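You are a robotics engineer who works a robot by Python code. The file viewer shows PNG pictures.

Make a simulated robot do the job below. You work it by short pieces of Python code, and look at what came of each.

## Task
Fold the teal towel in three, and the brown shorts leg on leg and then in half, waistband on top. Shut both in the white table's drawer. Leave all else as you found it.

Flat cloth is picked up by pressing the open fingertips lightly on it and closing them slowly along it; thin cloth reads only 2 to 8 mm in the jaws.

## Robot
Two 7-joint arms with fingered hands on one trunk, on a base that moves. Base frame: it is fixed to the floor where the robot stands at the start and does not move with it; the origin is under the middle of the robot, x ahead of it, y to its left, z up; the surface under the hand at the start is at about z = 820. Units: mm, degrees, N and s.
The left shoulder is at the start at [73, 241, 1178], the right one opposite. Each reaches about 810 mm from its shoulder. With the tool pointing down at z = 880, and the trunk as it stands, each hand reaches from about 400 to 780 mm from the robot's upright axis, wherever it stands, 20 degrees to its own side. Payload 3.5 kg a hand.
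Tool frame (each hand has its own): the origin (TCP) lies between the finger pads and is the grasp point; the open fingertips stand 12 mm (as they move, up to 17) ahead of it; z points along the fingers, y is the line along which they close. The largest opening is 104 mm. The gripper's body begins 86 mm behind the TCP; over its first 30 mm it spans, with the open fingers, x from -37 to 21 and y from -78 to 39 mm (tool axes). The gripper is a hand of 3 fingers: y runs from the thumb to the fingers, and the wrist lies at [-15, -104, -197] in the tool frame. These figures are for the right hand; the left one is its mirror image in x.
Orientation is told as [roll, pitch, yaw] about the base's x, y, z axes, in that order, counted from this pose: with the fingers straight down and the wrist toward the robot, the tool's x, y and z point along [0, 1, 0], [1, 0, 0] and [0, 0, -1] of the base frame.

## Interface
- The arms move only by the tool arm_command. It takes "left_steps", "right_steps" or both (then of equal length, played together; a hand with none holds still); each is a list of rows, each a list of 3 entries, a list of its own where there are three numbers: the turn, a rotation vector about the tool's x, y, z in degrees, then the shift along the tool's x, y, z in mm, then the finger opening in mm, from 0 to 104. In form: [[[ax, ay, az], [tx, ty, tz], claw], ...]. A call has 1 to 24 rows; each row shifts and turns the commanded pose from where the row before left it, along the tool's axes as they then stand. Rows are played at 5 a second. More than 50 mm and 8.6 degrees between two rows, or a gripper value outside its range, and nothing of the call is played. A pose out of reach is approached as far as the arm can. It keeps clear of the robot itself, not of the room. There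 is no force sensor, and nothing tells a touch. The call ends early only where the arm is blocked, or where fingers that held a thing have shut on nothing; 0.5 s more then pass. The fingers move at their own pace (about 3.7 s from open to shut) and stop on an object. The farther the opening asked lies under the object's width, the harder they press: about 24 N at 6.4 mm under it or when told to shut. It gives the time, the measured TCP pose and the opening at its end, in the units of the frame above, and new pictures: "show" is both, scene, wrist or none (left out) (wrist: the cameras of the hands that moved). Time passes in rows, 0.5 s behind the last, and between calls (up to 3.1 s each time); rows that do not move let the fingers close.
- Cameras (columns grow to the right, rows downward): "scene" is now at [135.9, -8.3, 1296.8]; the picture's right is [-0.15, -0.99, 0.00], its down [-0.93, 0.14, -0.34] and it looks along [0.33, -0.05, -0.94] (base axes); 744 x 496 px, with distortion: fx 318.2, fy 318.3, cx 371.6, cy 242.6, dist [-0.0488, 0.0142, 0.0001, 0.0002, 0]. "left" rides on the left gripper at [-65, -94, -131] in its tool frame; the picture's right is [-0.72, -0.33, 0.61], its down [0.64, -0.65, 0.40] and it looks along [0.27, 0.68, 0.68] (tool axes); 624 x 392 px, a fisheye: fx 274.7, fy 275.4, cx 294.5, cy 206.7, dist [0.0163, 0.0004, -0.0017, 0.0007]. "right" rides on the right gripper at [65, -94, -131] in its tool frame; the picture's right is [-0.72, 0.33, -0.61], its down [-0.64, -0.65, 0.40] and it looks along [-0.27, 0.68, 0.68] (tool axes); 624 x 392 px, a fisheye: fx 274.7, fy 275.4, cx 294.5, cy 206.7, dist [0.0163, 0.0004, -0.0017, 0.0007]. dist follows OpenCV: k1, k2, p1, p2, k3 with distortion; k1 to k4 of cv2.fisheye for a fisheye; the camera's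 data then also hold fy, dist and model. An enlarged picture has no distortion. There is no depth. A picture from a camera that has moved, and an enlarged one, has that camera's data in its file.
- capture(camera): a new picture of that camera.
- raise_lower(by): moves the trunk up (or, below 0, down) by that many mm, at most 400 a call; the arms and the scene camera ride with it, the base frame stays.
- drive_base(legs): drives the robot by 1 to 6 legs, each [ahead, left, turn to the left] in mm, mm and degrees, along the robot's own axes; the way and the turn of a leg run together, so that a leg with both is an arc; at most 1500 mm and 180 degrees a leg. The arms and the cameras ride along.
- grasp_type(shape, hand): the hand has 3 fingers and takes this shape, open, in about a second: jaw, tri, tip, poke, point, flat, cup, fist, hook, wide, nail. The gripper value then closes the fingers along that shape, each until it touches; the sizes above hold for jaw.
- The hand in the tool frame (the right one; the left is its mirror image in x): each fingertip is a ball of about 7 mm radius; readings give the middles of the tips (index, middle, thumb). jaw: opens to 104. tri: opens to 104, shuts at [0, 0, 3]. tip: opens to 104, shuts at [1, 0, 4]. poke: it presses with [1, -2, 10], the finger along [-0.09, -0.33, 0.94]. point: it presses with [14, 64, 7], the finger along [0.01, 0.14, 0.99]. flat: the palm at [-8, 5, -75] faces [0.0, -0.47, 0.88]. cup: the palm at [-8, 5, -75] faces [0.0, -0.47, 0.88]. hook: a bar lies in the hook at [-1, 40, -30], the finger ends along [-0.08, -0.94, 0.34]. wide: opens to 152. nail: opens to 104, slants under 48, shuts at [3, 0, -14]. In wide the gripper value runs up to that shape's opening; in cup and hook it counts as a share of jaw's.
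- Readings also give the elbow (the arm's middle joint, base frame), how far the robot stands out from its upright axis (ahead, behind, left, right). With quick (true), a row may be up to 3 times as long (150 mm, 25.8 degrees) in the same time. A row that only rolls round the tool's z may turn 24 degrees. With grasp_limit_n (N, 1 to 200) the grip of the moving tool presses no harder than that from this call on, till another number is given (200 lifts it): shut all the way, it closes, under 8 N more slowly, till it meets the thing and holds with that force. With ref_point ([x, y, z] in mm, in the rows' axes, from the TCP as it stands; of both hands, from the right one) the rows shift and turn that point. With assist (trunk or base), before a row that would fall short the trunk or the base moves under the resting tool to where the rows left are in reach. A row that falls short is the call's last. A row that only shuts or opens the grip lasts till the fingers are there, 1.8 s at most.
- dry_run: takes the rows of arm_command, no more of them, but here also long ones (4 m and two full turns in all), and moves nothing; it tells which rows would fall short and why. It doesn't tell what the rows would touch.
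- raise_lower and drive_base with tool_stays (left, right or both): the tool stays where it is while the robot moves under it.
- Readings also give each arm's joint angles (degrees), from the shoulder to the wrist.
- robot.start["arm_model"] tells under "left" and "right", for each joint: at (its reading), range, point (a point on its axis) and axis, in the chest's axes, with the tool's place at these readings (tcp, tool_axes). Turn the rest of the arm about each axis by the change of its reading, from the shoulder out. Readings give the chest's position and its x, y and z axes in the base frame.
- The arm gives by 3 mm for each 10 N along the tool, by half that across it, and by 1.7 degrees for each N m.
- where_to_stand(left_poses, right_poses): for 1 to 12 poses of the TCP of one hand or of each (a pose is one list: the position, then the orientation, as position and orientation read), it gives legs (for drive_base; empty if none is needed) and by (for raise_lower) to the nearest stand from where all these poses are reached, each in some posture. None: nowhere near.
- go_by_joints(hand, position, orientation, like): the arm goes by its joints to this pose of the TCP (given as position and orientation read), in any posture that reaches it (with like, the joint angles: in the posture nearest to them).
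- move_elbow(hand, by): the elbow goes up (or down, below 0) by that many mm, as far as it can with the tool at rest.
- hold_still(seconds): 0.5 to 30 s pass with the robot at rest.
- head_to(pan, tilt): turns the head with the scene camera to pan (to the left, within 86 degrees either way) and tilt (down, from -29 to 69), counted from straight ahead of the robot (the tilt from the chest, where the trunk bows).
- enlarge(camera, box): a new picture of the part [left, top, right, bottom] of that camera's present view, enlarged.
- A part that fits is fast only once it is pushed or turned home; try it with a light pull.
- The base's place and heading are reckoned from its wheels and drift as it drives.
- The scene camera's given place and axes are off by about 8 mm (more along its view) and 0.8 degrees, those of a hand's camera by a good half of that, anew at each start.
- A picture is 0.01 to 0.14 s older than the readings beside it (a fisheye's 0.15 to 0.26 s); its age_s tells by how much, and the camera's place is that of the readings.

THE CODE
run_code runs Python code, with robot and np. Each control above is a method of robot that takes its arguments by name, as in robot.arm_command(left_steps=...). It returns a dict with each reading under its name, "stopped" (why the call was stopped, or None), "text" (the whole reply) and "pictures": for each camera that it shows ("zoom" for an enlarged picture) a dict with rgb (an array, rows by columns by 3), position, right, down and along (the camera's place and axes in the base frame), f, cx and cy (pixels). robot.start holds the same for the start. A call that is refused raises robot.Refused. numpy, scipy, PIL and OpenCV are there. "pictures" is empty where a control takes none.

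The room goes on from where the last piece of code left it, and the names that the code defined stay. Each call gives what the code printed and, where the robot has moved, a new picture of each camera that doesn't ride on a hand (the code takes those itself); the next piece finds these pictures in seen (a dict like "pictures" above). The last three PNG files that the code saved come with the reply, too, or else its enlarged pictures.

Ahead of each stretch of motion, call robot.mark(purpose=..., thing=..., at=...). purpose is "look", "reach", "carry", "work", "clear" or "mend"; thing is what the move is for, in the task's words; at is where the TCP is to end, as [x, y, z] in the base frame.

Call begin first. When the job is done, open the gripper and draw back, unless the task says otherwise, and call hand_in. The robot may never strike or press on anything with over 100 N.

Request:
begin()

```text
The code runs in /workdir/runs/start0.
time: 0.0
left_position: [399.9, 88.9, 857.3]
left_orientation: [0.0, 0.0, 0.0]
left_width: 103.7
left_shape: jaw
left_fingertips: [[-5.6, 57.2, 3.0], [11.4, 58.3, 4.3], [-0.4, -59.4, 2.1]]
left_joint angles: [68.0, 33.6, -88.4, 132.2, 23.6, -98.4, 92.2]
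left_elbow: [304.0, 383.0, 1042.0]
right_position: [390.4, -268.6, 876.8]
right_orientation: [0.0, 0.1, -0.1]
right_width: 103.7
right_shape: jaw
right_fingertips: [[5.8, 57.4, 2.9], [-10.6, 58.6, 3.5], [0.5, -58.4, 2.4]]
right_joint angles: [4.3, 26.7, -0.3, 142.8, 19.7, -97.9, 21.4]
right_elbow: [82.0, -376.0, 907.0]
trunk travel left (down, up): [-275.0, 479.0]
robot x, y, heading: [3.1, 0.0, 0.0]
stands out: [480.0, 240.0, 440.0, 440.0]
chest position: [53.5, -0.0, 1180.6]
chest axes: [[0.9889, 0.0, -0.1486], [0.0, 1.0, 0.0], [0.1486, 0.0, 0.9889]]
head pan, tilt: [-8.4, 70.3]
at 0 s; pictures: scene
```

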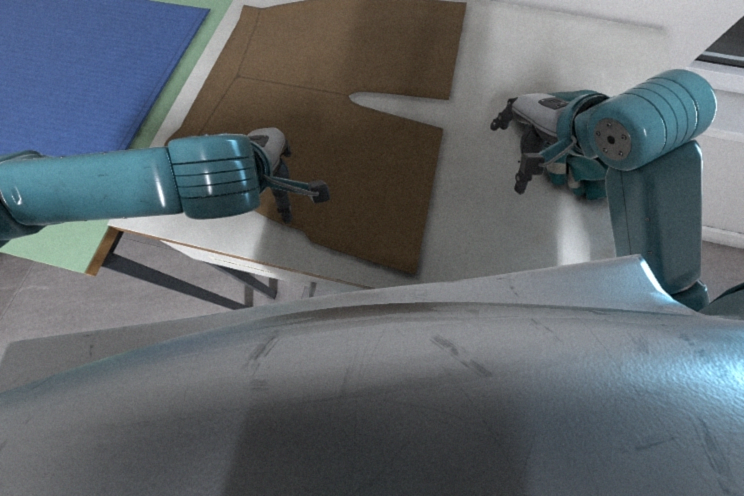

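```python
import json, os
from PIL import Image
print({k:(v if k not in('pictures','text') else None) for k,v in robot.start.items()})
print(robot.start['pictures'].keys())
for k,p in robot.start['pictures'].items():
    print(k,{a:b for a,b in p.items() if a!='rgb'})
for c in ['left','right']:
    r=robot.capture(camera=c)
    p=r['pictures'][c]
    print({a:b for a,b in p.items() if a!='rgb'})
    Image.fromarray(p['rgb']).resize((1248,784),Image.LANCZOS).save(f'{c}0.png')
Image.fromarray(robot.start['pictures']['scene']['rgb']).resize((1488,992),Image.LANCZOS).save('s0.png')
print(os.getcwd())
```

```text
{'stopped': None, 'text': None, 'time': 0.0, 'left_position': [399.9, 88.9, 857.3], 'left_orientation': [0.0, 0.0, 0.0], 'left_width': 103.7, 'left_shape': 'jaw', 'left_fingertips': [[-5.6, 57.2, 3.0], [11.4, 58.3, 4.3], [-0.4, -59.4, 2.1]], 'left_joint angles': [68.0, 33.6, -88.4, 132.2, 23.6, -98.4, 92.2], 'left_elbow': [304.0, 383.0, 1042.0], 'right_position': [390.4, -268.6, 876.8], 'right_orientation': [0.0, 0.1, -0.1], 'right_width': 103.7, 'right_shape': 'jaw', 'right_fingertips': [[5.8, 57.4, 2.9], [-10.6, 58.6, 3.5], [0.5, -58.4, 2.4]], 'right_joint angles': [4.3, 26.7, -0.3, 142.8, 19.7, -97.9, 21.4], 'right_elbow': [82.0, -376.0, 907.0], 'trunk travel left (down, up)': [-275.0, 479.0], 'robot x, y, heading': [3.1, 0.0, 0.0], 'stands out': [480.0, 240.0, 440.0, 440.0], 'chest position': [53.5, -0.0, 1180.6], 'chest axes': [[0.9889, 0.0, -0.1486], [0.0, 1.0, 0.0], [0.1486, 0.0, 0.9889]], 'head pan, tilt': [-8.4, 70.3], 'pictures': None, 'arm_model': {'left': {'at': [67.99, 33.59, -88.42, 132.17, 23.59, -98.38, 92.23], 'range': [[-66.0, 170.0], [-23.0, 147.0], [-147.0, 147.0], [2.0, 144.0], [-164.0, 164.0], [-115.0, 115.0], [-172.0, 172.0]], 'point': [[20.0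, 173.5, 0.0], [20.0, 240.5, 0.0], [89.9, 290.6, -28.2], [268.0, 383.5, -99.4], [282.8, 291.1, -102.9], [258.1, 104.0, -88.7], [297.3, 104.0, -127.2]], 'axis': [[0.0, -1.0, 0.0], [0.3748, 0.0, 0.9271], [-0.7723, -0.5533, 0.3122], [-0.3605, -0.023, -0.9325], [0.1307, 0.9886, -0.0749], [-0.7, 0.0385, -0.7131], [-0.7137, 0.0, 0.7005]], 'slides': [False, False, False, False, False, False, False], 'tcp': [390.6, 88.8, -268.2], 'tool_axes': [[-0.0003, 1.0, -0.0003], [0.9889, 0.0004, 0.1484], [0.1484, -0.0003, -0.9889]]}, 'right': {'at': [4.31, 26.72, -0.28, 142.78, 19.69, -97.91, 21.4], 'range': [[-66.0, 170.0], [-23.0, 147.0], [-147.0, 147.0], [2.0, 144.0], [-164.0, 164.0], [-115.0, 115.0], [-172.0, 172.0]], 'point': [[20.0, -173.5, 0.0], [20.0, -240.5, 0.0], [26.1, -281.2, -80.6], [68.9, -376.0, -266.5], [141.9, -351.6, -213.2], [245.9, -283.3, -70.6], [285.1, -283.4, -109.2]], 'axis': [[0.0, -1.0, 0.0], [-0.9972, 0.0, -0.0752], [0.0672, -0.4496, -0.8907], [-0.029, -0.8932, 0.4486], [0.5497, 0.3606, 0.7535], [0.254, -0.9315, 0.2605], [0.7126, -0.0019, -0.7016]], 'slides': [False, False, False, False, False, False, False], 'tcp': [378.3, -268.6, -250.4], 'tool_axes': [[0.0022, 1.0, -0.0004], [0.9892, -0.0021, 0.1469], [0.1469, -0.0008, -0.9892]]}}}
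dict_keys(['scene', 'right', 'left'])
scene {'position': array([ 135.9,   -8.3, 1296.8]), 'right': array([-0.1454, -0.9894,  0.    ]), 'down': array([-0.9312,  0.1368, -0.3378]), 'along': array([ 0.3342, -0.0491, -0.9412]), 'f': 318.2, 'cx': 371.6, 'cy': 242.6, 'fy': 318.3, 'dist': array([-0.0488,  0.0142,  0.0001,  0.0002,  0.    ]), 'model': 'radial', 'age_s': 0.022}
right {'position': array([ 297.2, -203.6, 1008.6]), 'right': array([ 0.3262, -0.7187,  0.6141]), 'down': array([-0.6554, -0.6401, -0.4009]), 'along': array([ 0.6812, -0.2718, -0.6798]), 'f': 274.7, 'cx': 294.5, 'cy': 206.7, 'fy': 275.4, 'dist': array([ 0.0163,  0.0004, -0.0017,  0.0007]), 'model': 'fisheye', 'age_s': 0.183}
left {'position': array([305.2,  23.8, 987.9]), 'right': array([-0.3272, -0.7203, -0.6116]), 'down': array([-0.6534,  0.6401, -0.4043]), 'along': array([ 0.6827,  0.2673, -0.6801]), 'f': 274.7, 'cx': 294.5, 'cy': 206.7, 'fy': 275.4, 'dist': array([ 0.0163,  0.0004, -0.0017,  0.0007]), 'model': 'fisheye', 'age_s': 0.21}
{'position': array([305.2,  23.8, 987.9]), 'right': array([-0.3272, -0.7203, -0.6116]), 'down': array([-0.6534,  0.6401, -0.4043]), 'along': array([ 0.6827,  0.2673, -0.6801]), 'f': 274.7, 'cx': 294.5, 'cy': 206.7, 'fy': 275.4, 'dist': array([ 0.0163,  0.0004, -0.0017,  0.0007]), 'model': 'fisheye', 'age_s': 0.21}
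{'position': array([ 297.2, -203.6, 1008.6]), 'right': array([ 0.3262, -0.7187,  0.6141]), 'down': array([-0.6554, -0.6401, -0.4009]), 'along': array([ 0.6812, -0.2718, -0.6798]), 'f': 274.7, 'cx': 294.5, 'cy': 206.7, 'fy': 275.4, 'dist': array([ 0.0163,  0.0004, -0.0017,  0.0007]), 'model': 'fisheye', 'age_s': 0.183}
/workdir/runs/start0
at 0 s; pictures: left0.png, right0.png, s0.png
```

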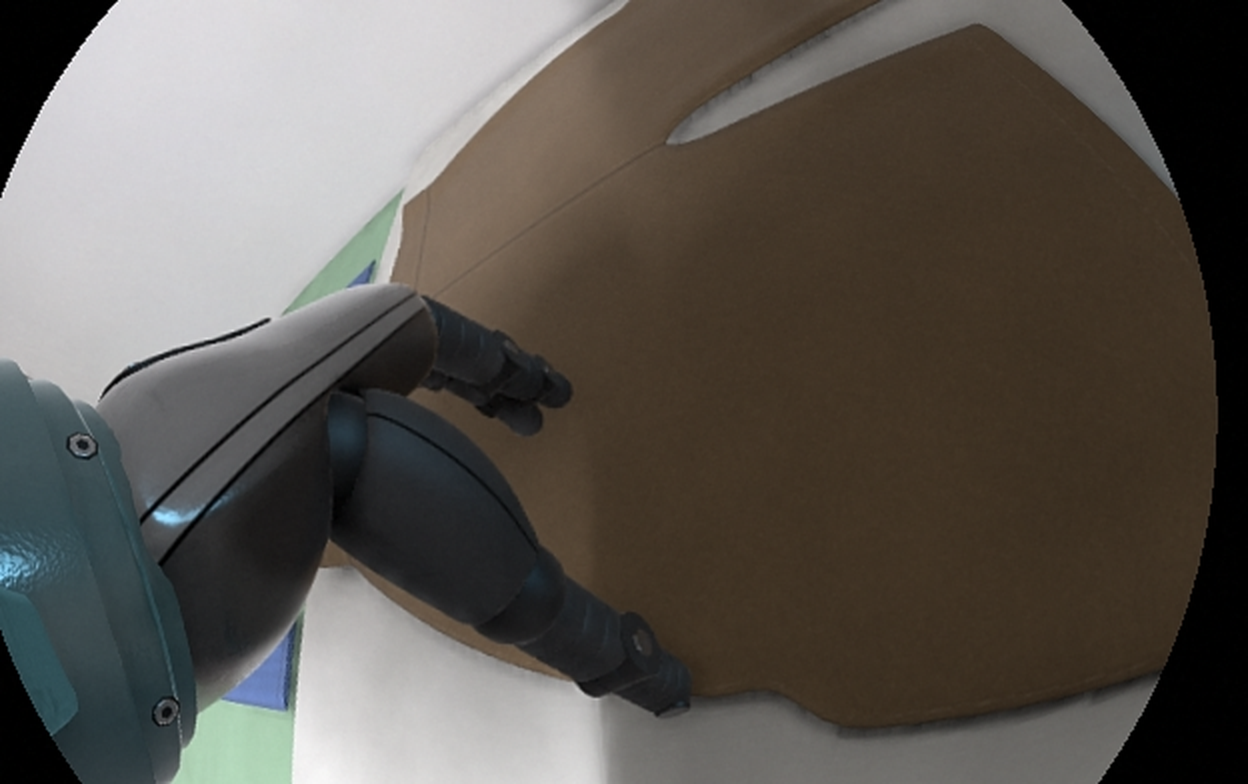

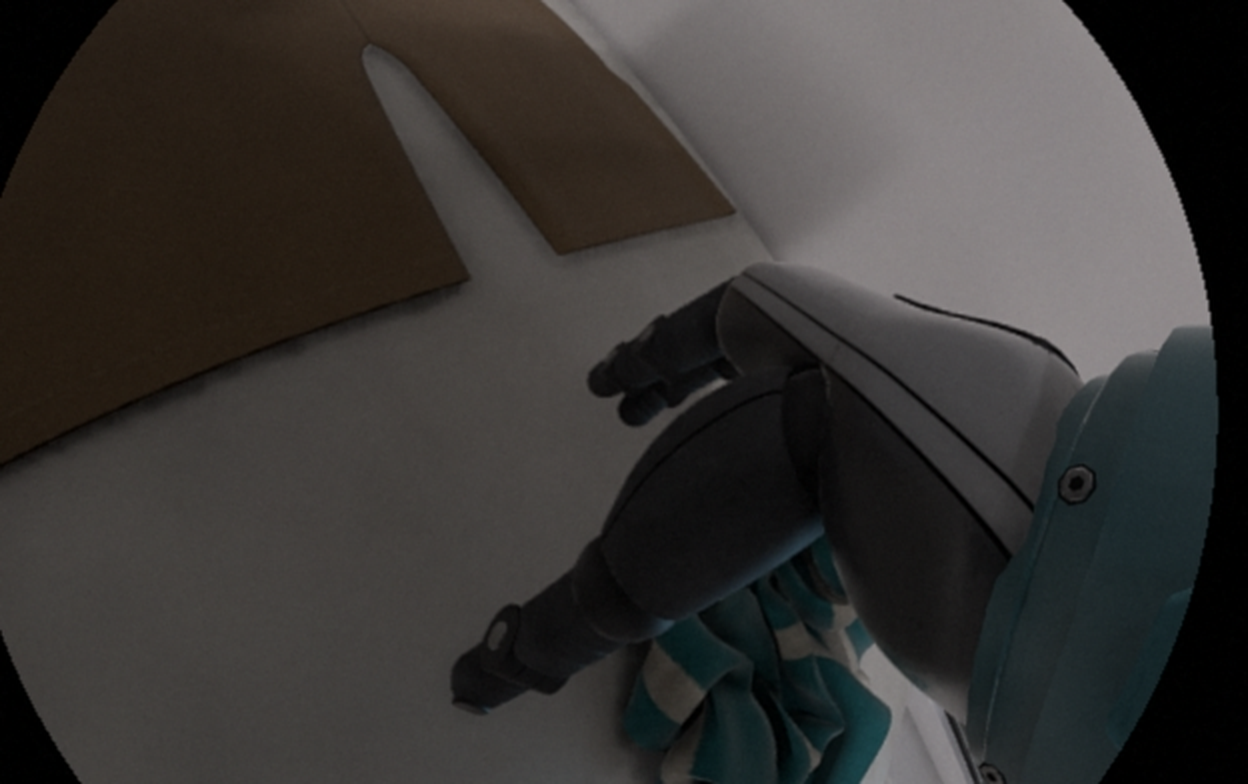

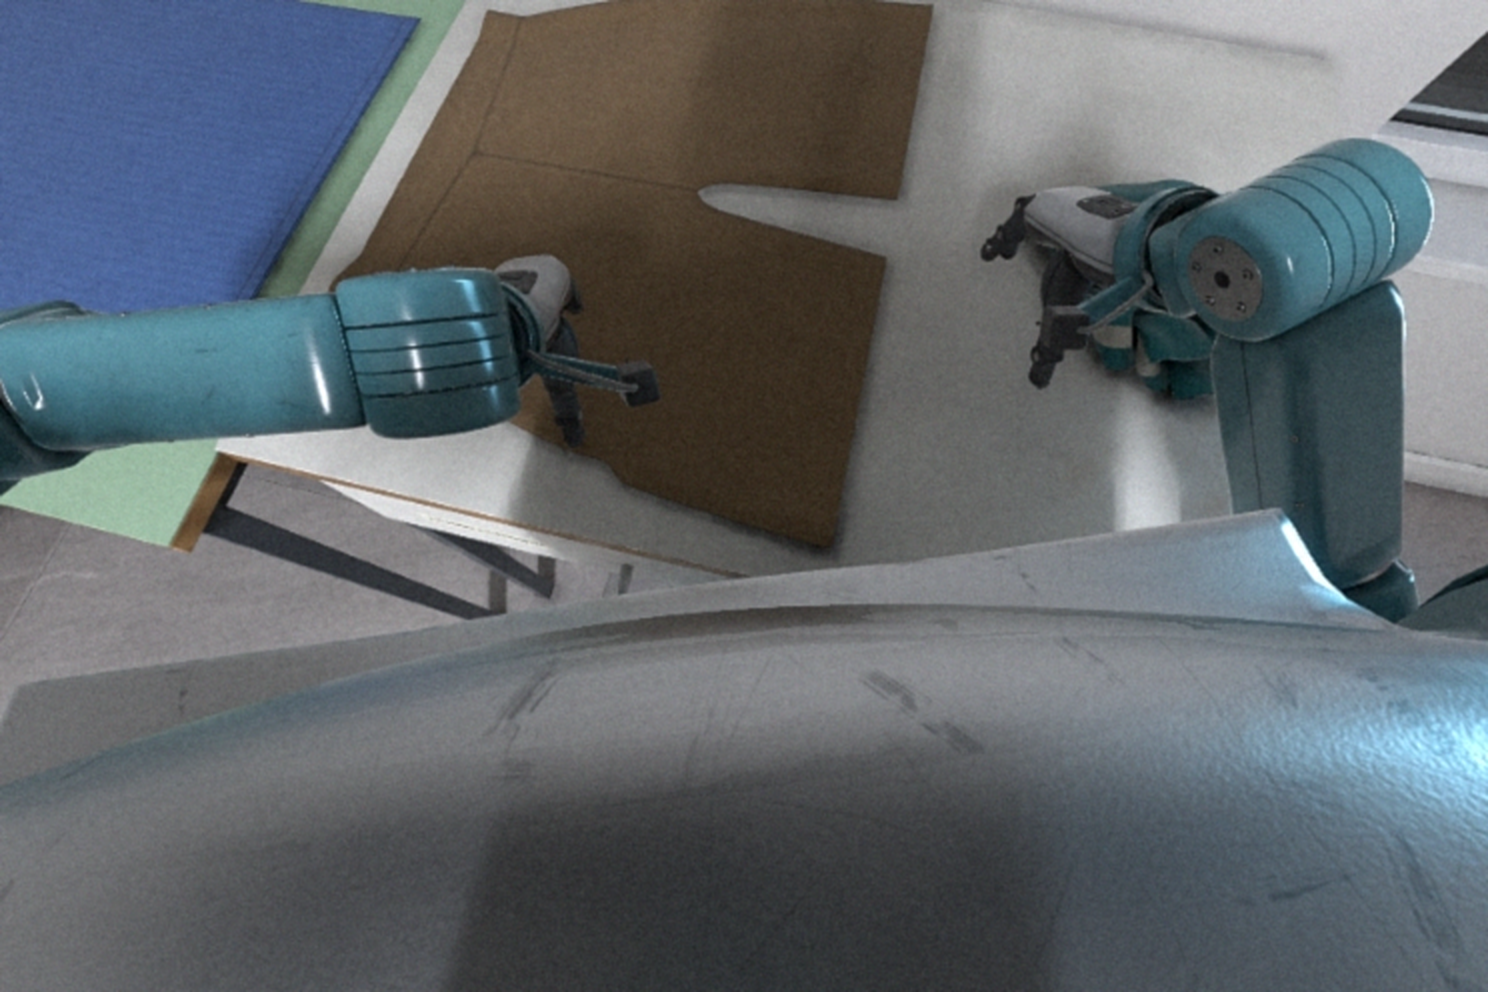

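```python
import cv2
from scipy.spatial.transform import Rotation as Rot
from PIL import ImageDraw
np.set_printoptions(precision=1,suppress=True,linewidth=160)
def camR(p): return np.array([p['right'],p['down'],p['along']],float)
def Kof(p): return np.array([[p['f'],0,p['cx']],[0,p.get('fy',p['f']),p['cy']],[0,0,1.]])
def ray(p,u,v):
    pts=np.array([[[u,v]]],float)
    m=p.get('model')
    if m=='fisheye':
        xd=(u-p['cx'])/p['f']; yd=(v-p['cy'])/p['fy']; rd=np.hypot(xd,yd); th=rd; k=p['dist']
        for i in range(20):
            th=rd/(1+k[0]*th**2+k[1]*th**4+k[2]*th**6+k[3]*th**8)
        d=np.array([np.sin(th)*xd/max(rd,1e-9),np.sin(th)*yd/max(rd,1e-9),np.cos(th)])
    elif p.get('dist') is not None and np.any(np.array(p['dist'])!=0):
        n=cv2.undistortPointsIter(pts,Kof(p),np.array(p['dist'],float),None,None,(3,50,1e-9))[0,0]; d=np.array([n[0],n[1],1])
    else:
        d=np.array([(u-p['cx'])/p['f'],(v-p['cy'])/p.get('fy',p['f']),1])
    d=camR(p).T@d
    return d/np.linalg.norm(d)
def hit(p,u,v,z=820):
    d=ray(p,u,v); o=np.array(p['position'],float)
    return o+d*(z-o[2])/d[2]
def proj(p,P):
    P=np.asarray(P,float); sh=P.shape[:-1]
    Q=(P.reshape(-1,3)-np.array(p['position']))@camR(p).T
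    m=p.get('model'); fy=p.get('fy',p['f'])
    if m=='fisheye':
        r=np.hypot(Q[:,0],Q[:,1]); th=np.arctan2(r,Q[:,2]); k=p['dist']
        td=th*(1+k[0]*th**2+k[1]*th**4+k[2]*th**6+k[3]*th**8)
        x=td*Q[:,0]/np.maximum(r,1e-9); y=td*Q[:,1]/np.maximum(r,1e-9)
    else:
        zz=np.where(Q[:,2]>1,Q[:,2],np.nan)
        x=Q[:,0]/zz; y=Q[:,1]/zz
        if p.get('dist') is not None:
            k1,k2,p1,p2,k3=p['dist']; r2=x*x+y*y; s=1+k1*r2+k2*r2**2+k3*r2**3
            x,y=x*s+2*p1*x*y+p2*(r2+2*x*x), y*s+p1*(r2+2*y*y)+2*p2*x*y
    return np.stack([x*p['f']+p['cx'],y*fy+p['cy']],-1).reshape(*sh,2)
def tri(obs):
    A=np.zeros((3,3));b=np.zeros(3)
    for p,u,v in obs:
        d=ray(p,u,v);M=np.eye(3)-np.outer(d,d);A+=M;b+=M@np.array(p['position'])
    X=np.linalg.solve(A,b)
    res=[np.linalg.norm(np.cross(X-np.array(p['position']),ray(p,u,v))) for p,u,v in obs]
    return X,np.array(res)
def ortho(p,name,xr=(200,850),yr=(-600,500),z=820,s=1.3,gain=1.0,grid=50,gamma=1.0):
    xs=np.arange(xr[1],xr[0],-1/s); ys=np.arange(yr[1],yr[0],-1/s)
    Y,X=np.meshgrid(ys,xs)
    uv=np.nan_to_num(proj(p,np.stack([X,Y,np.full_like(X,z)],-1)),nan=-10).astype(np.float32)
    im=cv2.remap(p['rgb'],uv[...,0],uv[...,1],cv2.INTER_CUBIC)
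    im=np.clip(255*(im/255.*gain)**gamma,0,255).astype(np.uint8)
    I=Image.fromarray(im); d=ImageDraw.Draw(I,'RGBA')
    if grid:
      for x in range(int(np.ceil(xr[0]/grid))*grid,int(xr[1])+1,grid):
        d.line([(0,(xr[1]-x)*s),(I.size[0],(xr[1]-x)*s)],fill=(255,255,0,70)); d.text((2,(xr[1]-x)*s),str(x),fill=(255,0,0,255))
      for y in range(int(np.ceil(yr[0]/grid))*grid,int(yr[1])+1,grid):
        d.line([((yr[1]-y)*s,0),((yr[1]-y)*s,I.size[1])],fill=(255,255,0,70)); d.text(((yr[1]-y)*s+2,2),str(y),fill=(255,0,0,255))
    I.save(name); return im
def save(p,name,k=2,gamma=1.0):
    im=np.clip(255*(p['rgb']/255.)**gamma,0,255).astype(np.uint8)
    I=Image.fromarray(im); I.resize((int(I.size[0]*k),int(I.size[1]*k)),Image.LANCZOS).save(name)
def show(r,keys=('time','stopped','left_position','left_orientation','left_width','right_position','right_orientation','right_width','left_elbow','right_elbow','left_joint angles','right_joint angles','robot x, y, heading','chest position')):
    for k in keys:
        if k in r: print(k,r[k])
P0=robot.start['pictures']
robot.mark(purpose='look',thing='white table',at=[399.9,88.9,857.3])
r=robot.head_to(pan=0,tilt=45)
show(r)
S1=r['pictures']['scene']; print({a:b for a,b in S1.items() if a!='rgb'})
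save(S1,'s1.png'); ortho(S1,'o1.png',xr=(150,900),yr=(-650,550),s=1.2)
```

```text
time 1.3
stopped None
left_position [399.9, 88.8, 857.3]
left_orientation [0.0, 0.0, 0.0]
left_width 103.7
right_position [390.4, -268.6, 876.8]
right_orientation [0.0, 0.1, -0.1]
right_width 103.7
left_elbow [304.0, 383.0, 1042.0]
right_elbow [82.0, -376.0, 907.0]
left_joint angles [68.0, 33.6, -88.4, 132.2, 23.6, -98.4, 92.2]
right_joint angles [4.3, 26.7, -0.3, 142.8, 19.7, -97.9, 21.4]
robot x, y, heading [3.1, 0.0, 0.0]
chest position [53.5, -0.0, 1180.6]
{'position': array([ 167.6,   -0.1, 1329.4]), 'right': array([-0., -1.,  0.]), 'down': array([-0.7,  0. , -0.7]), 'along': array([ 0.7, -0. , -0.7]), 'f': 318.2, 'cx': 371.6, 'cy': 242.6, 'fy': 318.3, 'dist': array([-0.,  0.,  0.,  0.,  0.]), 'model': 'radial', 'age_s': 0.046}
at 1 s; pictures: scene, s1.png, o1.png
```

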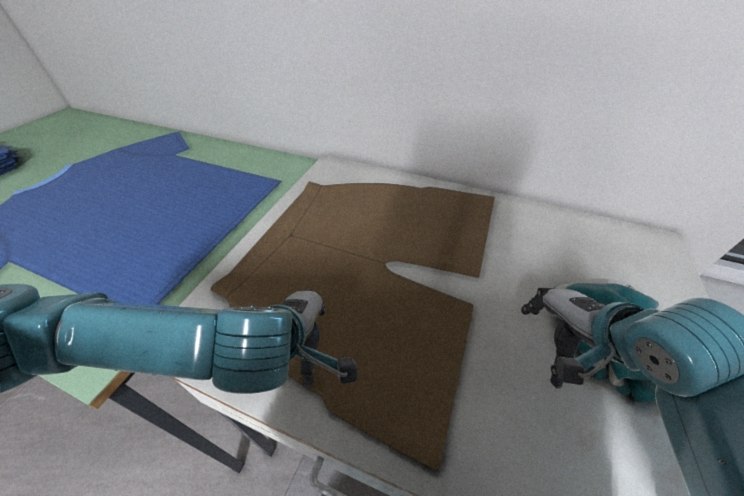

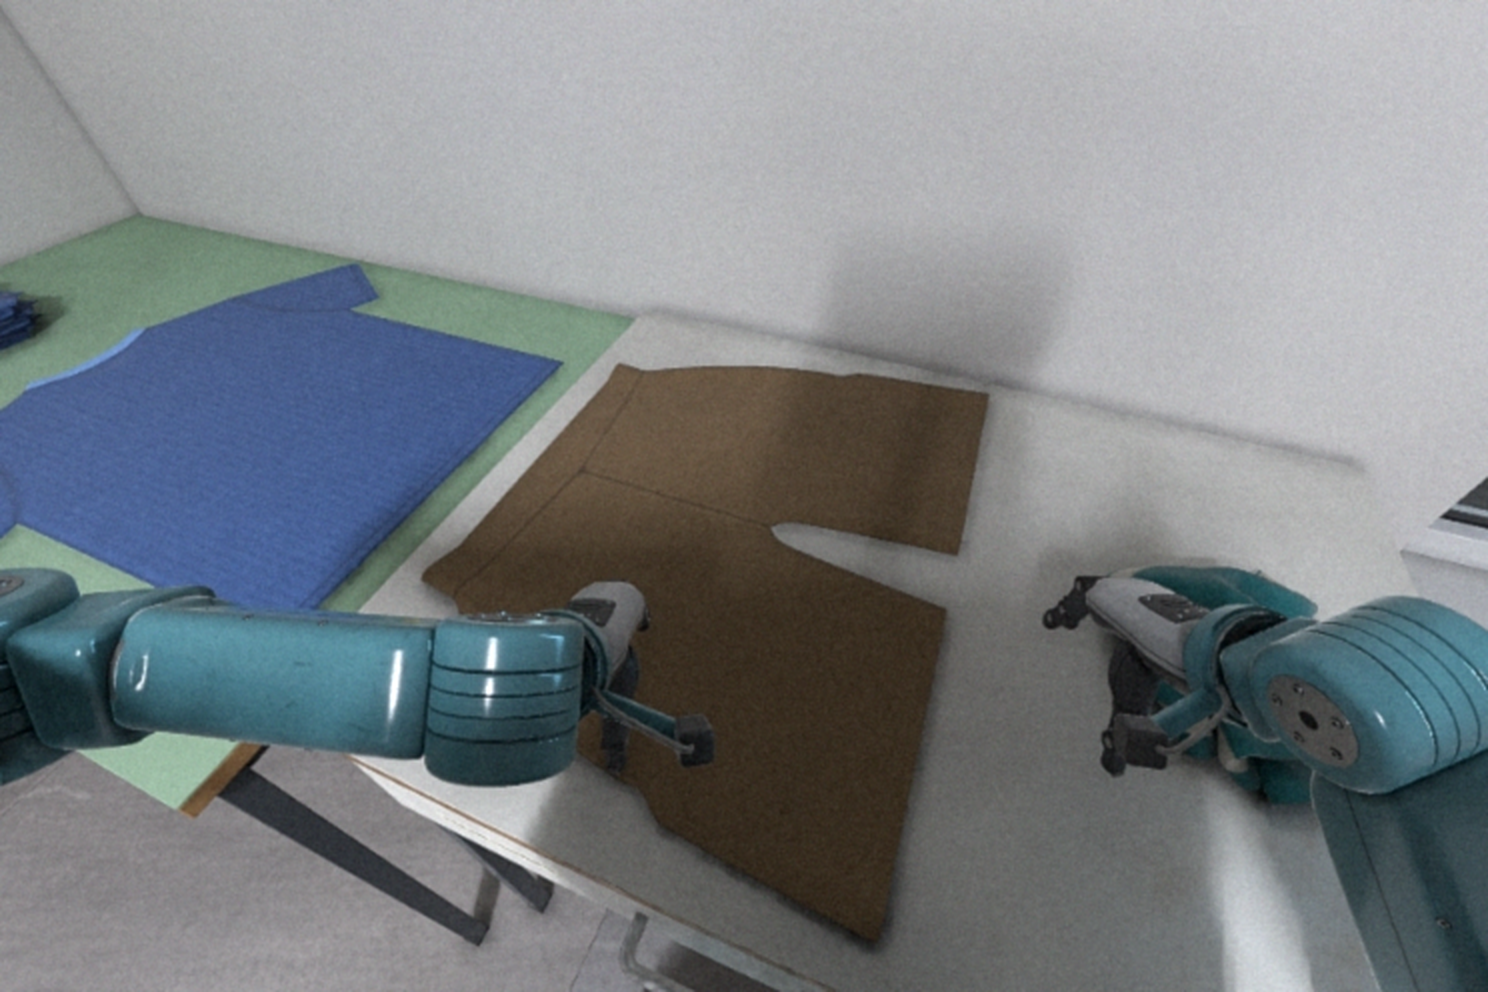

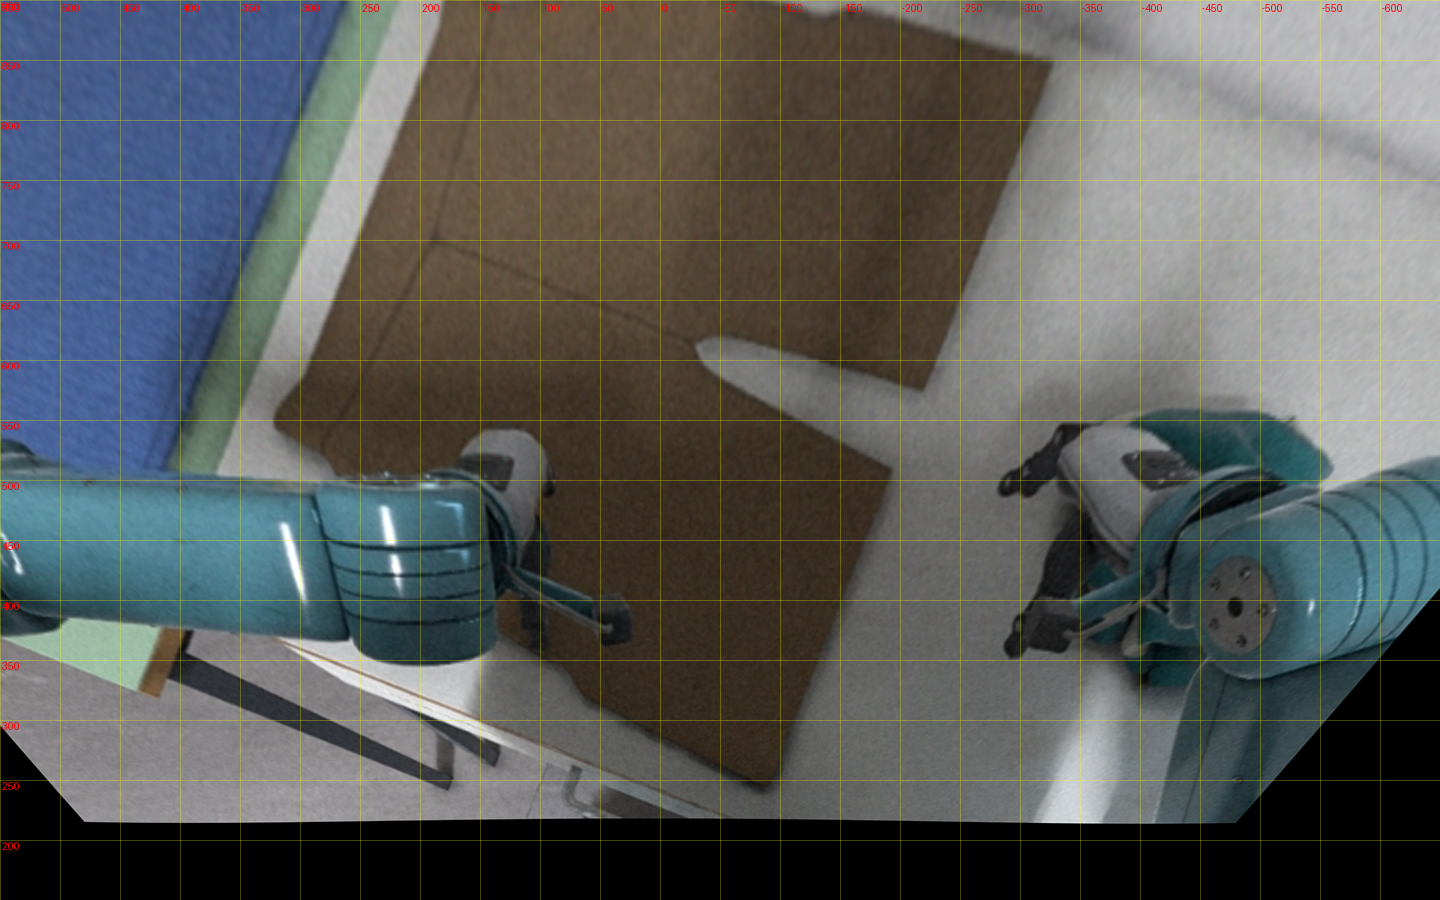

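```python
S0=P0['scene']; L0=P0['left']; R0=P0['right']
def crop(p,u,v,name,h=20,k=12,gamma=0.8):
    im=np.clip(255*(p['rgb']/255.)**gamma,0,255).astype(np.uint8)
    M=np.array([[k,0,-(u-h)*k],[0,k,-(v-h)*k]],float)
    o=cv2.warpAffine(im,M,(2*h*k,2*h*k),flags=cv2.INTER_CUBIC)
    cv2.line(o,(h*k-15,h*k),(h*k+15,h*k),(255,0,0),1);cv2.line(o,(h*k,h*k-15),(h*k,h*k+15),(255,0,0),1)
    return o
def c2(u,v): return (u-0.5)/2,(v-0.5)/2
pts={'near inner':[(S0,*c2(886,258)),(S1,*c2(946,609)),(R0,*c2(470,277)),(L0,*c2(978,22))],
'far inner':[(S0,*c2(897,199)),(S1,*c2(958,554)),(R0,*c2(559,255))],
'far outer':[(S0,*c2(932,5)),(S1,*c2(989,394)),(R0,*c2(736,212))],
'crotch':[(S0,*c2(698,192)),(S1,*c2(771,527)),(R0,*c2(367,44)),(L0,*c2(666,142))],
'waist far':[(S0,*c2(487,11)),(S1,*c2(619,363)),(L0,*c2(405,204))]}
for k,o in pts.items():
    X,res=tri(o); print(k,X,res,[hit(*a)[:2] for a in o])
z=robot.enlarge(camera='scene',box=[160,360,460,496])
print({a:b for a,b in z['pictures']['zoom'].items() if a!='rgb'}, z['pictures']['zoom']['rgb'].shape)
```

```text
near inner [ 498.4 -191.1  826.7] [2.7 5.4 3.  5.7] [array([ 506.8, -195.4]), array([ 509.2, -193.1]), array([ 502. , -189.1]), array([ 498.6, -198.7])]
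far inner [ 573.  -219.3  820.2] [2.3 2.2 3.8] [array([ 574. , -221.9]), array([ 576. , -220.5]), array([ 568.4, -216.5])]
far outer [ 835.8 -322.3  827.8] [1.  0.6 0.9] [array([ 847.1, -328.5]), array([ 847.1, -327.5]), array([ 857.5, -326.3])]
crotch [600.2 -30.  826.5] [3.6 5.6 5.3 4.6] [array([609.7, -33.3]), array([613.2, -29.6]), array([604.9, -21.5]), array([603.2, -32.9])]
waist far [905.4 171.  826.7] [2.4 2.  0.9] [array([912.3, 171.5]), array([918.6, 174.3]), array([931.1, 178.3])]
{'position': array([ 167.6,   -0.1, 1329.4]), 'right': array([-0., -1.,  0.]), 'down': array([-0.7,  0. , -0.7]), 'along': array([ 0.7, -0. , -0.7]), 'f': 761.6, 'cx': 526.2, 'cy': -136.3, 'age_s': 0.046} (500, 744, 3)
at 1 s; pictures: 006_zoom.png
```

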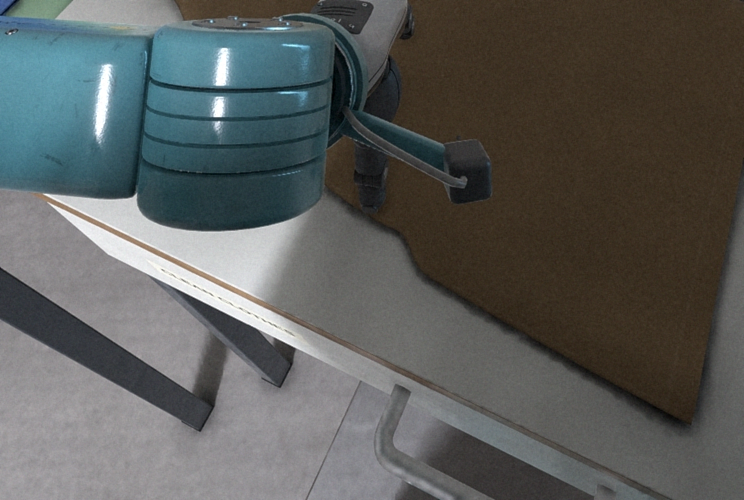

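```python
robot.mark(purpose='look',thing='teal towel',at=[390.4,-268.6,876.8])
r=robot.head_to(pan=-60,tilt=50)
S2=r['pictures']['scene']
save(S2,'s2.png',gamma=0.8)
TH=np.radians(-21.0)
```

```text
at 3 s; pictures: scene, s2.png
```

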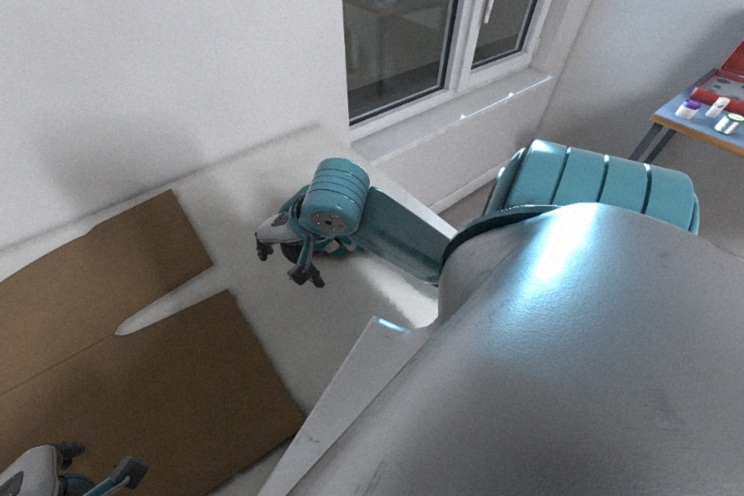

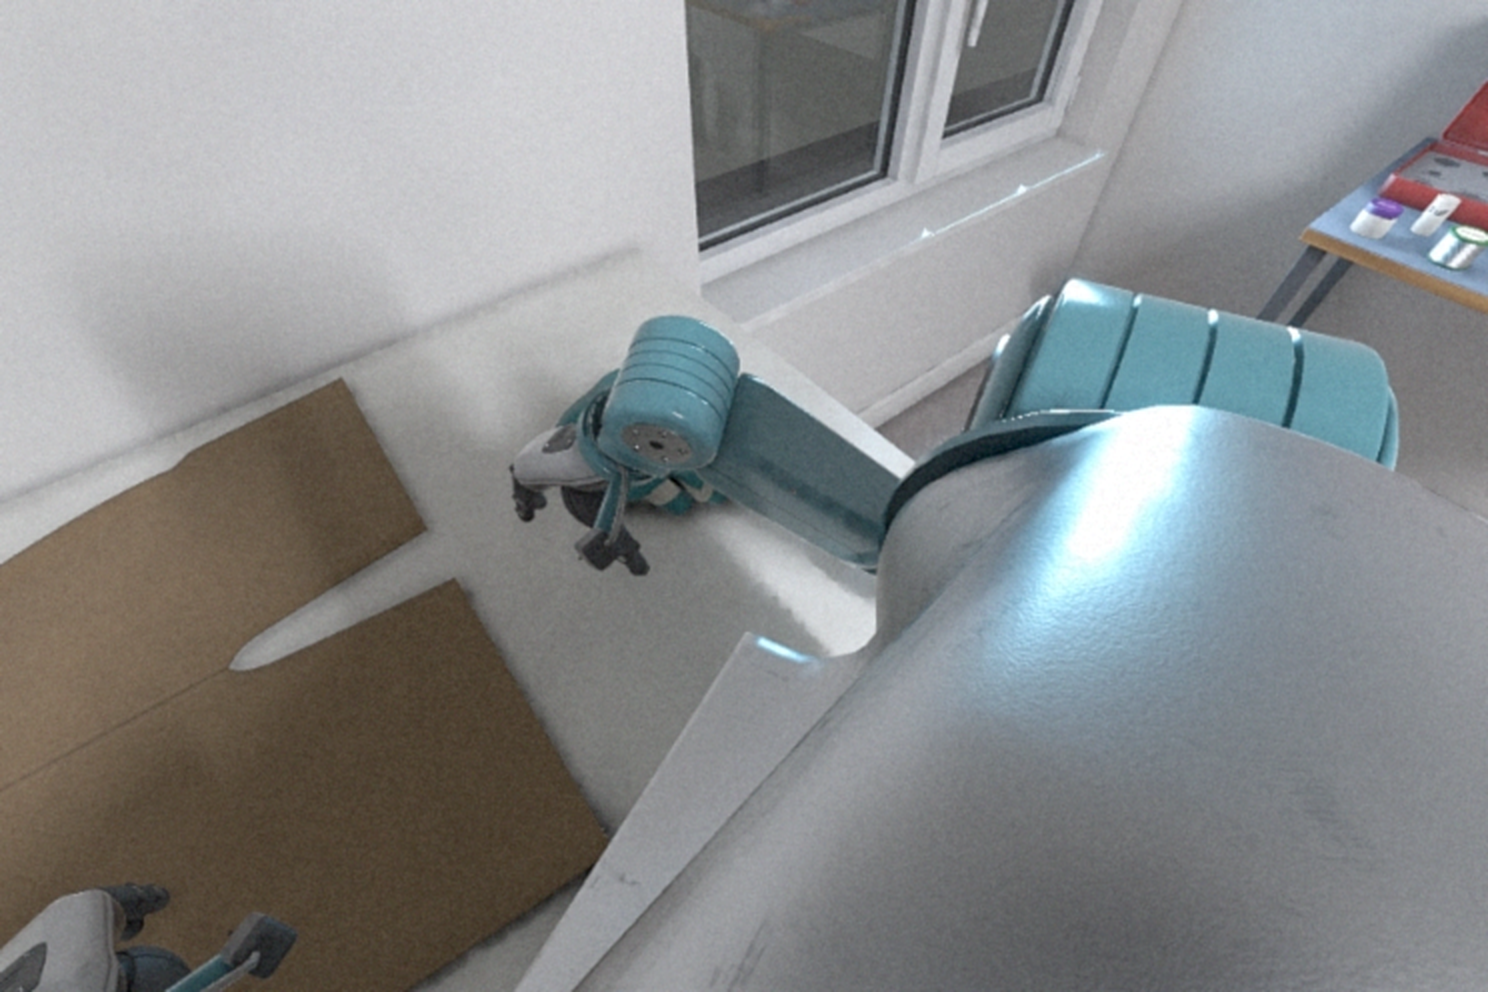

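```python
ZT=822
for nm,p,uv in [('back right',S2,(640,250)),('right edge',S2,(912,458)),('right edge2',S2,(800,372)),('back right',S1,(1365,463)),('back left',S1,(640,315)),('left edge',S1,(360,610)),('front',S1,(360,760)),('front',S1,(820,988)),('front left',S0,(217,452)),('front',S0,(740,574)),('back',S2,(400,340)),('back',S2,(0,497))]:
    X=hit(p,*c2(*uv),z=ZT); c,s=np.cos(TH),np.sin(TH)
    print(nm,X[:2],'ab',np.array([c*X[0]+s*X[1],-s*X[0]+c*X[1]]))
```

```text
back right [ 698.1 -758.1] ab [ 923.4 -457.6]
right edge [ 194.9 -559.1] ab [ 382.3 -452.2]
right edge2 [ 362.1 -625. ] ab [ 562.  -453.8]
back right [ 711.1 -752.7] ab [ 933.6 -447.9]
back left [1045.8  159.2] ab [919.2 523.4]
left edge [505.8 366.7] ab [340.8 523.6]
front [363.6 307. ] ab [229.5 416.9]
front [219.8 -48.9] ab [222.7  33.1]
front left [397.7 396.3] ab [229.3 512.5]
front [234.8 -20. ] ab [226.3  65.5]
back [ 839.7 -425.8] ab [936.5 -96.6]
back [1002.1  -29.5] ab [946.1 331.5]
at 3 s; pictures: none, as the robot has not moved
```

```python
R00=np.array([[0,1,0],[1,0,0],[0,0,-1.]]).T
RT=Rot.from_euler('z',TH).as_matrix()      # table frame -> base frame
def T2B(p): return RT@np.asarray(p,float)
def B2T(p): return RT.T@np.asarray(p,float)
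def ori2R(o): return Rot.from_euler('xyz',o,degrees=True).as_matrix()@R00
def R2ori(R): return Rot.from_matrix(R@R00.T).as_euler('xyz',degrees=True)
def TR(yaw=0,pitch=0,roll=0,ty=0):
    # orientation in table frame -> base rotation; ty: lean about the tool's y
    return RT@ori2R([roll,pitch,yaw])@Rot.from_euler('y',ty,degrees=True).as_matrix()
AM=robot.start['arm_model']
def fk(hand,q,full=False):
    m=AM[hand]; R=np.eye(3); t=np.zeros(3); pts=[];axs=[]
    for i in range(7):
        ax=np.array(m['axis'][i]);ax=ax/np.linalg.norm(ax);p=np.array(m['point'][i])
        pts.append(R@p+t);axs.append(R@ax)
        Ri=Rot.from_rotvec(ax*np.radians(q[i]-m['at'][i])).as_matrix()
        t=R@(p-Ri@p)+t;R=R@Ri
    P=R@np.array(m['tcp'])+t; Rt=R@np.array(m['tool_axes']).T
    return (P,Rt,np.array(pts),np.array(axs)) if full else (P,Rt)
def ik(hand,P,R,chest,q0,n=80):
    C,Cax=chest; Pc=Cax@(P-C); Rc=Cax@R
    q=np.array(q0,float); rg=np.array(AM[hand]['range'])
    for it in range(n):
        p,Rt,pts,axs=fk(hand,q,True)
        e=np.r_[Pc-p,200*Rot.from_matrix(Rc@Rt.T).as_rotvec()]
        if np.linalg.norm(e)<0.3: break
        J=np.vstack([np.cross(axs,p-pts).T,200*axs.T])
        act=np.ones(7,bool)
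        for k in range(3):
            Ja=J*act
            dq=np.degrees(Ja.T@np.linalg.solve(Ja@Ja.T+100*np.eye(6),e))
            bad=((q<=rg[:,0]+2.01)&(dq<0))|((q>=rg[:,1]-2.01)&(dq>0))
            if not bad.any(): break
            act&=~bad
        dq*=min(1,15/max(1e-6,np.abs(dq).max()))
        q=np.clip(q+dq,rg[:,0]+2,rg[:,1]-2)
    return q,np.linalg.norm(e),Cax.T@pts[3]+C
ST=dict(robot.start); ST.update({k:v for k,v in r.items() if k not in('pictures','text')})
CMD={}
def sync(h=None):
    for hh in ([h] if h else ['left','right']):
        CMD[hh]=[np.array(ST[hh+'_position'],float),ori2R(ST[hh+'_orientation']),CMD[hh][2] if hh in CMD else 104.]
sync()
def upd(r):
    ST.update({k:v for k,v in r.items() if k not in('pictures','text')}); return r
def state():
    print('t',ST['time'],'stopped',ST.get('stopped'))
    for h in ['left','right']:
        R=RT.T@ori2R(ST[h+'_orientation'])
        print(h,'abz',B2T(ST[h+'_position']),'rpy',R2ori(R),'w',ST[h+'_width'],'| cmd',B2T(CMD[h][0]),CMD[h][2],'| q',ST[h+'_joint angles'],'elb',B2T(ST[h+'_elbow']))
    b=ST['robot x, y, heading']; print('base',B2T([b[0],b[1],0])[:2],b[2]-np.degrees(TH),'chest',B2T(ST['chest position']),ST['chest axes'][0],'trunk',ST['trunk travel left (down, up)'])
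def chest(): return np.array(ST['chest position']),np.array(ST['chest axes'])
from scipy.spatial.transform import Slerp
def plan(ways,step=40,rstep=7.5):
    # ways: {hand:[(abz or None, R or None, grip or None[, n rows]),...]} equal length lists
    hands=list(ways); cur={h:[CMD[h][0].copy(),CMD[h][1].copy(),CMD[h][2]] for h in hands}
    seq={h:[] for h in hands}
    for i in range(len(ways[hands[0]])):
        tg={};n=1
        for h in hands:
            w=ways[h][i]
            P=cur[h][0] if w[0] is None else T2B(w[0]); R=cur[h][1] if w[1] is None else w[1]; g=cur[h][2] if w[2] is None else w[2]
            tg[h]=(P,R,g)
            ang=np.degrees(Rot.from_matrix(cur[h][1].T@R).magnitude())
            n=max(n,int(np.ceil(np.linalg.norm(P-cur[h][0])/step-1e-6)),int(np.ceil(ang/rstep-1e-6)),w[3] if len(w)>3 else 1)
        for h in hands:
            P,R,g=tg[h]; rv=Rot.from_matrix(cur[h][1].T@R).as_rotvec()
            for k in range(1,n+1):
                f=k/n
                seq[h].append((cur[h][0]+(P-cur[h][0])*f,cur[h][1]@Rot.from_rotvec(rv*f).as_matrix(),cur[h][2]+(g-cur[h][2])*f))
            cur[h]=[P,R,g]
    return seq
def torows(h,sq):
    P,R,_=CMD[h]; rows=[]
    for P2,R2,g in sq:
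        rows.append([np.degrees(Rot.from_matrix(R.T@R2).as_rotvec()).tolist(),(R.T@(P2-P)).tolist(),float(g)]); P,R=P2,R2
    return rows
def play(seq,**kw):
    n=len(next(iter(seq.values()))); r=None
    nch=int(np.ceil(n/24)); sz=int(np.ceil(n/nch))
    for i in range(0,n,sz):
        args={h+'_steps':torows(h,seq[h][i:i+sz]) for h in seq}
        r=upd(robot.arm_command(**args,**kw))
        for h in seq: CMD[h]=list(seq[h][i:i+sz][-1])
        bad=[h for h in seq if np.linalg.norm(np.array(ST[h+'_position'])-CMD[h][0])>15]
        if r['stopped'] or bad:
            print('STOPPED',r['stopped'],bad); print(r['text'][:700]); 
            for h in seq: sync(h)
            break
    return r
def go(ways,step=40,rstep=7.5,**kw): return play(plan(ways,step,rstep),**kw)
def dry(ways,step=40,rstep=7.5):
    seq=plan(ways,step,rstep); n=len(next(iter(seq.values())))
    idx=sorted(set(np.linspace(0,n-1,min(n,24)).round().astype(int)))
    r=robot.dry_run(**{h+'_steps':torows(h,[seq[h][i] for i in idx]) for h in seq}); 
    print(n,'rows:',r['text'][:900]); return r
def mark(purpose,thing,abz): robot.mark(purpose=purpose,thing=thing,at=[float(round(v,1)) for v in T2B(abz)])
def tpic(p):
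    q=dict(p)
    for k in('position','right','down','along'): q[k]=B2T(p[k])
    return q
def cap(c='scene'): return tpic(robot.capture(camera=c)['pictures'][c])
def zoom(box,c='scene'): return tpic(robot.enlarge(camera=c,box=[int(v) for v in box])['pictures']['zoom'])
state()
# reach table for a square stance with the chest as now
C=np.array([53.5,0,1180.6]);Cax=np.array(ST['chest axes'])
q0=[40,40,-40,110,20,-90,50]
for yaw,ty in [(0,0),(30,0),(60,0),(90,0),(90,30),(90,-30),(-45,0),(-90,0),(-90,30),(-90,-30)]:
    R=ori2R([0,0,yaw])@Rot.from_euler('y',ty,degrees=True).as_matrix()
    ok=[x for x in range(200,950,25) if min(ik('right',np.array([x,-170,830.]),R,(C,Cax),qq)[1] for qq in (q0,[60,60,-80,100,20,-60,0]))<1]
    print(yaw,ty,R[:,2],ok[:1],ok[-1:],len(ok))
```

```text
t 3.0 stopped None
left abz [341.5 226.3 857.3] rpy [ 0.  0. 21.] w 103.7 | cmd [341.5 226.3 857.3] 104.0 | q [68.0, 33.6, -88.4, 132.2, 23.6, -98.4, 92.2] elb [ 146.6  466.5 1042. ]
right abz [ 460.7 -110.9  876.8] rpy [ 0.   0.1 20.9] w 103.7 | cmd [ 460.7 -110.9  876.8] 104.0 | q [4.3, 26.7, -0.3, 142.8, 19.7, -97.9, 21.4] elb [ 211.3 -321.6  907. ]
base [2.9 1.1] 21.0 chest [  49.9   19.2 1180.6] [0.9889, 0.0, -0.1486] trunk [-275.0, 479.0]
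0 0 [ 0.  0. -1.] [375] [725] 15
30 0 [ 0.  0. -1.] [350] [700] 15
60 0 [ 0.  0. -1.] [325] [675] 15
90 0 [ 0.  0. -1.] [250] [600] 15
90 30 [-0.5  0.  -0.9] [200] [500] 13
90 -30 [ 0.5 -0.  -0.9] [350] [700] 15
-45 0 [ 0.  0. -1.] [300] [700] 17
-90 0 [ 0.  0. -1.] [200] [625] 9
-90 30 [ 0.5  0.  -0.9] [200] [700] 21
-90 -30 [-0.5 -0.  -0.9] [225] [500] 12
at 3 s; pictures: none, as the robot has not moved
```

```python
def drive_to(a,b,hd=0,**kw):
    x,y,h=ST['robot x, y, heading']; tgt=T2B([a,b,0])[:2]
    d=Rot.from_euler('z',-h,degrees=True).as_matrix()[:2,:2]@(tgt-np.array([x,y]))
    th=np.radians(hd+np.degrees(TH)-h)
    if abs(th)>1e-4:
        V=np.array([[np.sin(th)/th,-(1-np.cos(th))/th],[(1-np.cos(th))/th,np.sin(th)/th]]); d=np.linalg.solve(V,d)
    r=upd(robot.drive_base(legs=[[float(d[0]),float(d[1]),float(np.degrees(th))]],**kw)); 
    if not kw.get('tool_stays'): sync()
    if r['stopped']: print(r['text'][:600])
    return r
w={'left':[(B2T([420,230,940]),None,None)],'right':[(B2T([420,-268,950]),None,None)]}
dry(w)
mark('reach','teal towel',[410,-500,950])
go(w); state()
r=drive_to(-10,-230,0); state()
r=upd(robot.head_to(pan=0,tilt=50))
S3=tpic(r['pictures']['scene'])
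ortho(S3,'o.png',xr=(200,950),yr=(-600,200),z=ZT,s=1.4,gamma=0.8)
```

```text
5 rows: every row is in reach
left fingertips at the last pose, as now bent (base frame): [[478.0, 224.0, 937.0], [479.0, 241.0, 936.0], [361.0, 230.0, 938.0]]
right fingertips at the last pose, as now bent (base frame): [[478.0, -262.0, 947.0], [479.0, -279.0, 946.0], [361.0, -268.0, 948.0]]
t 4.4 stopped None
left abz [309.  365.2 940. ] rpy [-0.1  0.  20.9] w 103.7 | cmd [309.7 365.2 940. ] 104.0 | q [77.4, 66.5, -77.0, 141.8, 44.0, -82.5, 75.8] elb [  16.6  548.4 1130. ]
right abz [ 488.  -100.3  950. ] rpy [ 0.   0.1 20.9] w 103.7 | cmd [488.1 -99.7 950. ] 104.0 | q [24.5, 33.7, -4.4, 141.2, 31.5, -111.0, 30.4] elb [ 304.2 -318.1  942. ]
base [2.9 1.1] 21.0 chest [  50.1   19.1 1180. ] [0.9888, 0.0, -0.149] trunk [-275.0, 479.0]
t 6.4 stopped None
left abz [404.    6.1 939.9] rpy [0.  0.  0.2] w 103.7 | cmd [404.    6.1 939.9] 104.0 | q [77.3, 66.3, -77.1, 141.8, 43.9, -82.7, 75.9] elb [ 196.3  281.  1130. ]
right abz [ 406.1 -491.7  950.1] rpy [0.  0.1 0.1] w 103.7 | cmd [ 406.1 -491.7  950.1] 104.0 | q [24.5, 33.6, -4.4, 141.2, 31.4, -111.0, 30.4] elb [ 157.  -629.5  942. ]
base [ -12.7 -220.6] 0.3000000000000007 chest [  38.9 -225.1 1180.1] [0.9244, -0.3511, -0.1489] trunk [-274.0, 480.0]
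at 8 s; pictures: scene, o.png
```

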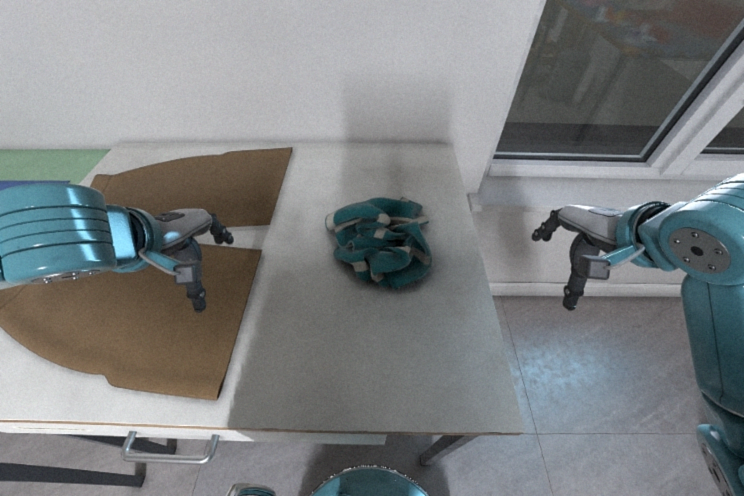

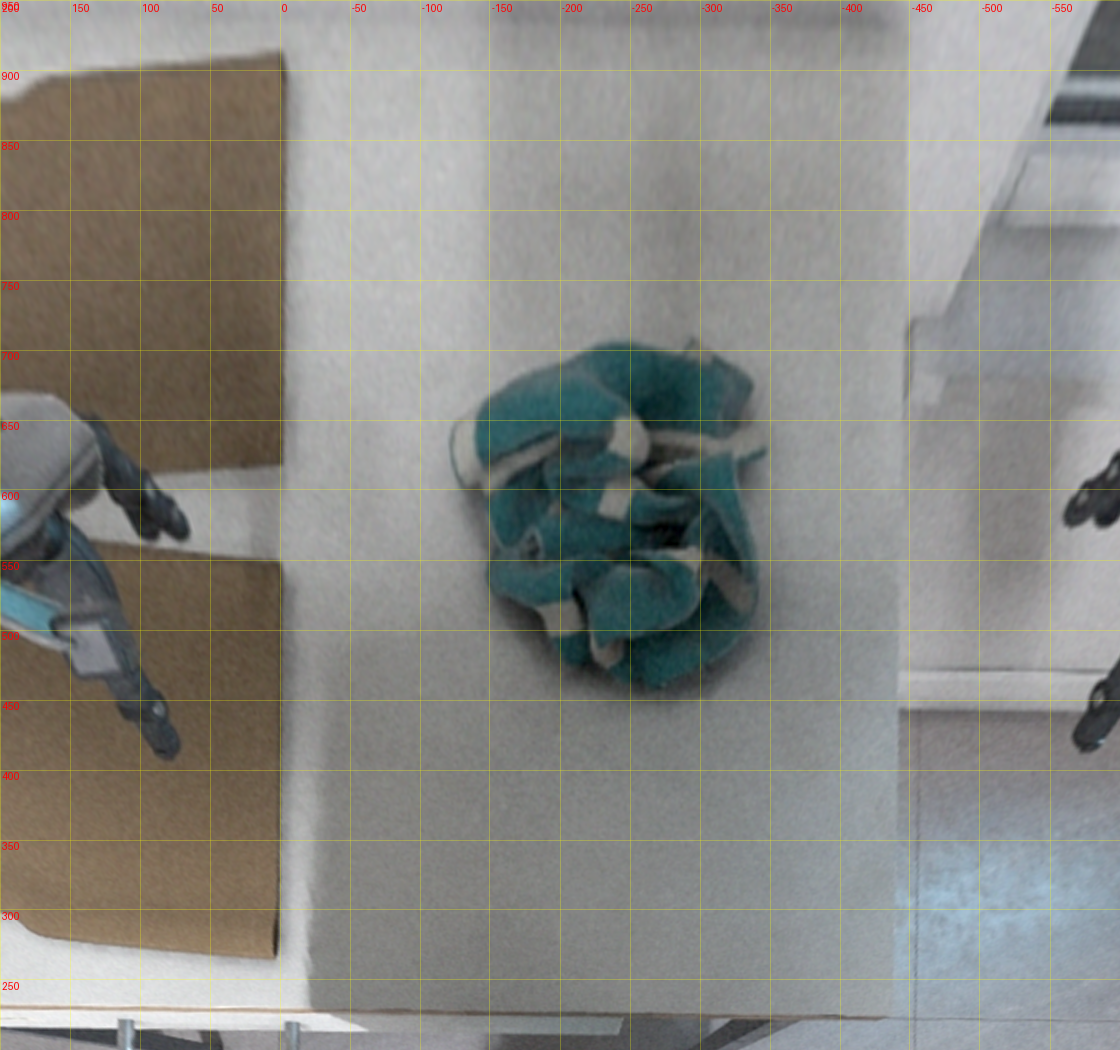

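```python
Z1=zoom([315,185,445,300]); print(Z1['rgb'].shape)
def sv(p,name,k=2,gamma=0.7,gain=1.0):
    im=np.clip(255*(p['rgb']/255.*gain)**gamma,0,255).astype(np.uint8)
    I=Image.fromarray(im); I.resize((int(I.size[0]*k),int(I.size[1]*k)),Image.LANCZOS).save(name)
def zat(c,P,rad,p=None):
    p=p or cap(c); u,v=proj(p,P); d=np.linalg.norm(np.array(P)-p['position']); h=p['f']*rad/d
    H,W=p['rgb'].shape[:2]
    return zoom([max(0,u-h*W/H),max(0,v-h),min(W,u+h*W/H),min(H,v+h)],c)
sv(Z1,'z1.png',gain=1.4)
ZL=zat('left',[570,-240,850],130); ZR=zat('right',[570,-240,850],130)
sv(ZL,'zl.png',gain=1.3); sv(ZR,'zr.png',gain=1.6)
```

```text
(500, 744, 3)
at 8 s; pictures: z1.png, zl.png, zr.png
```

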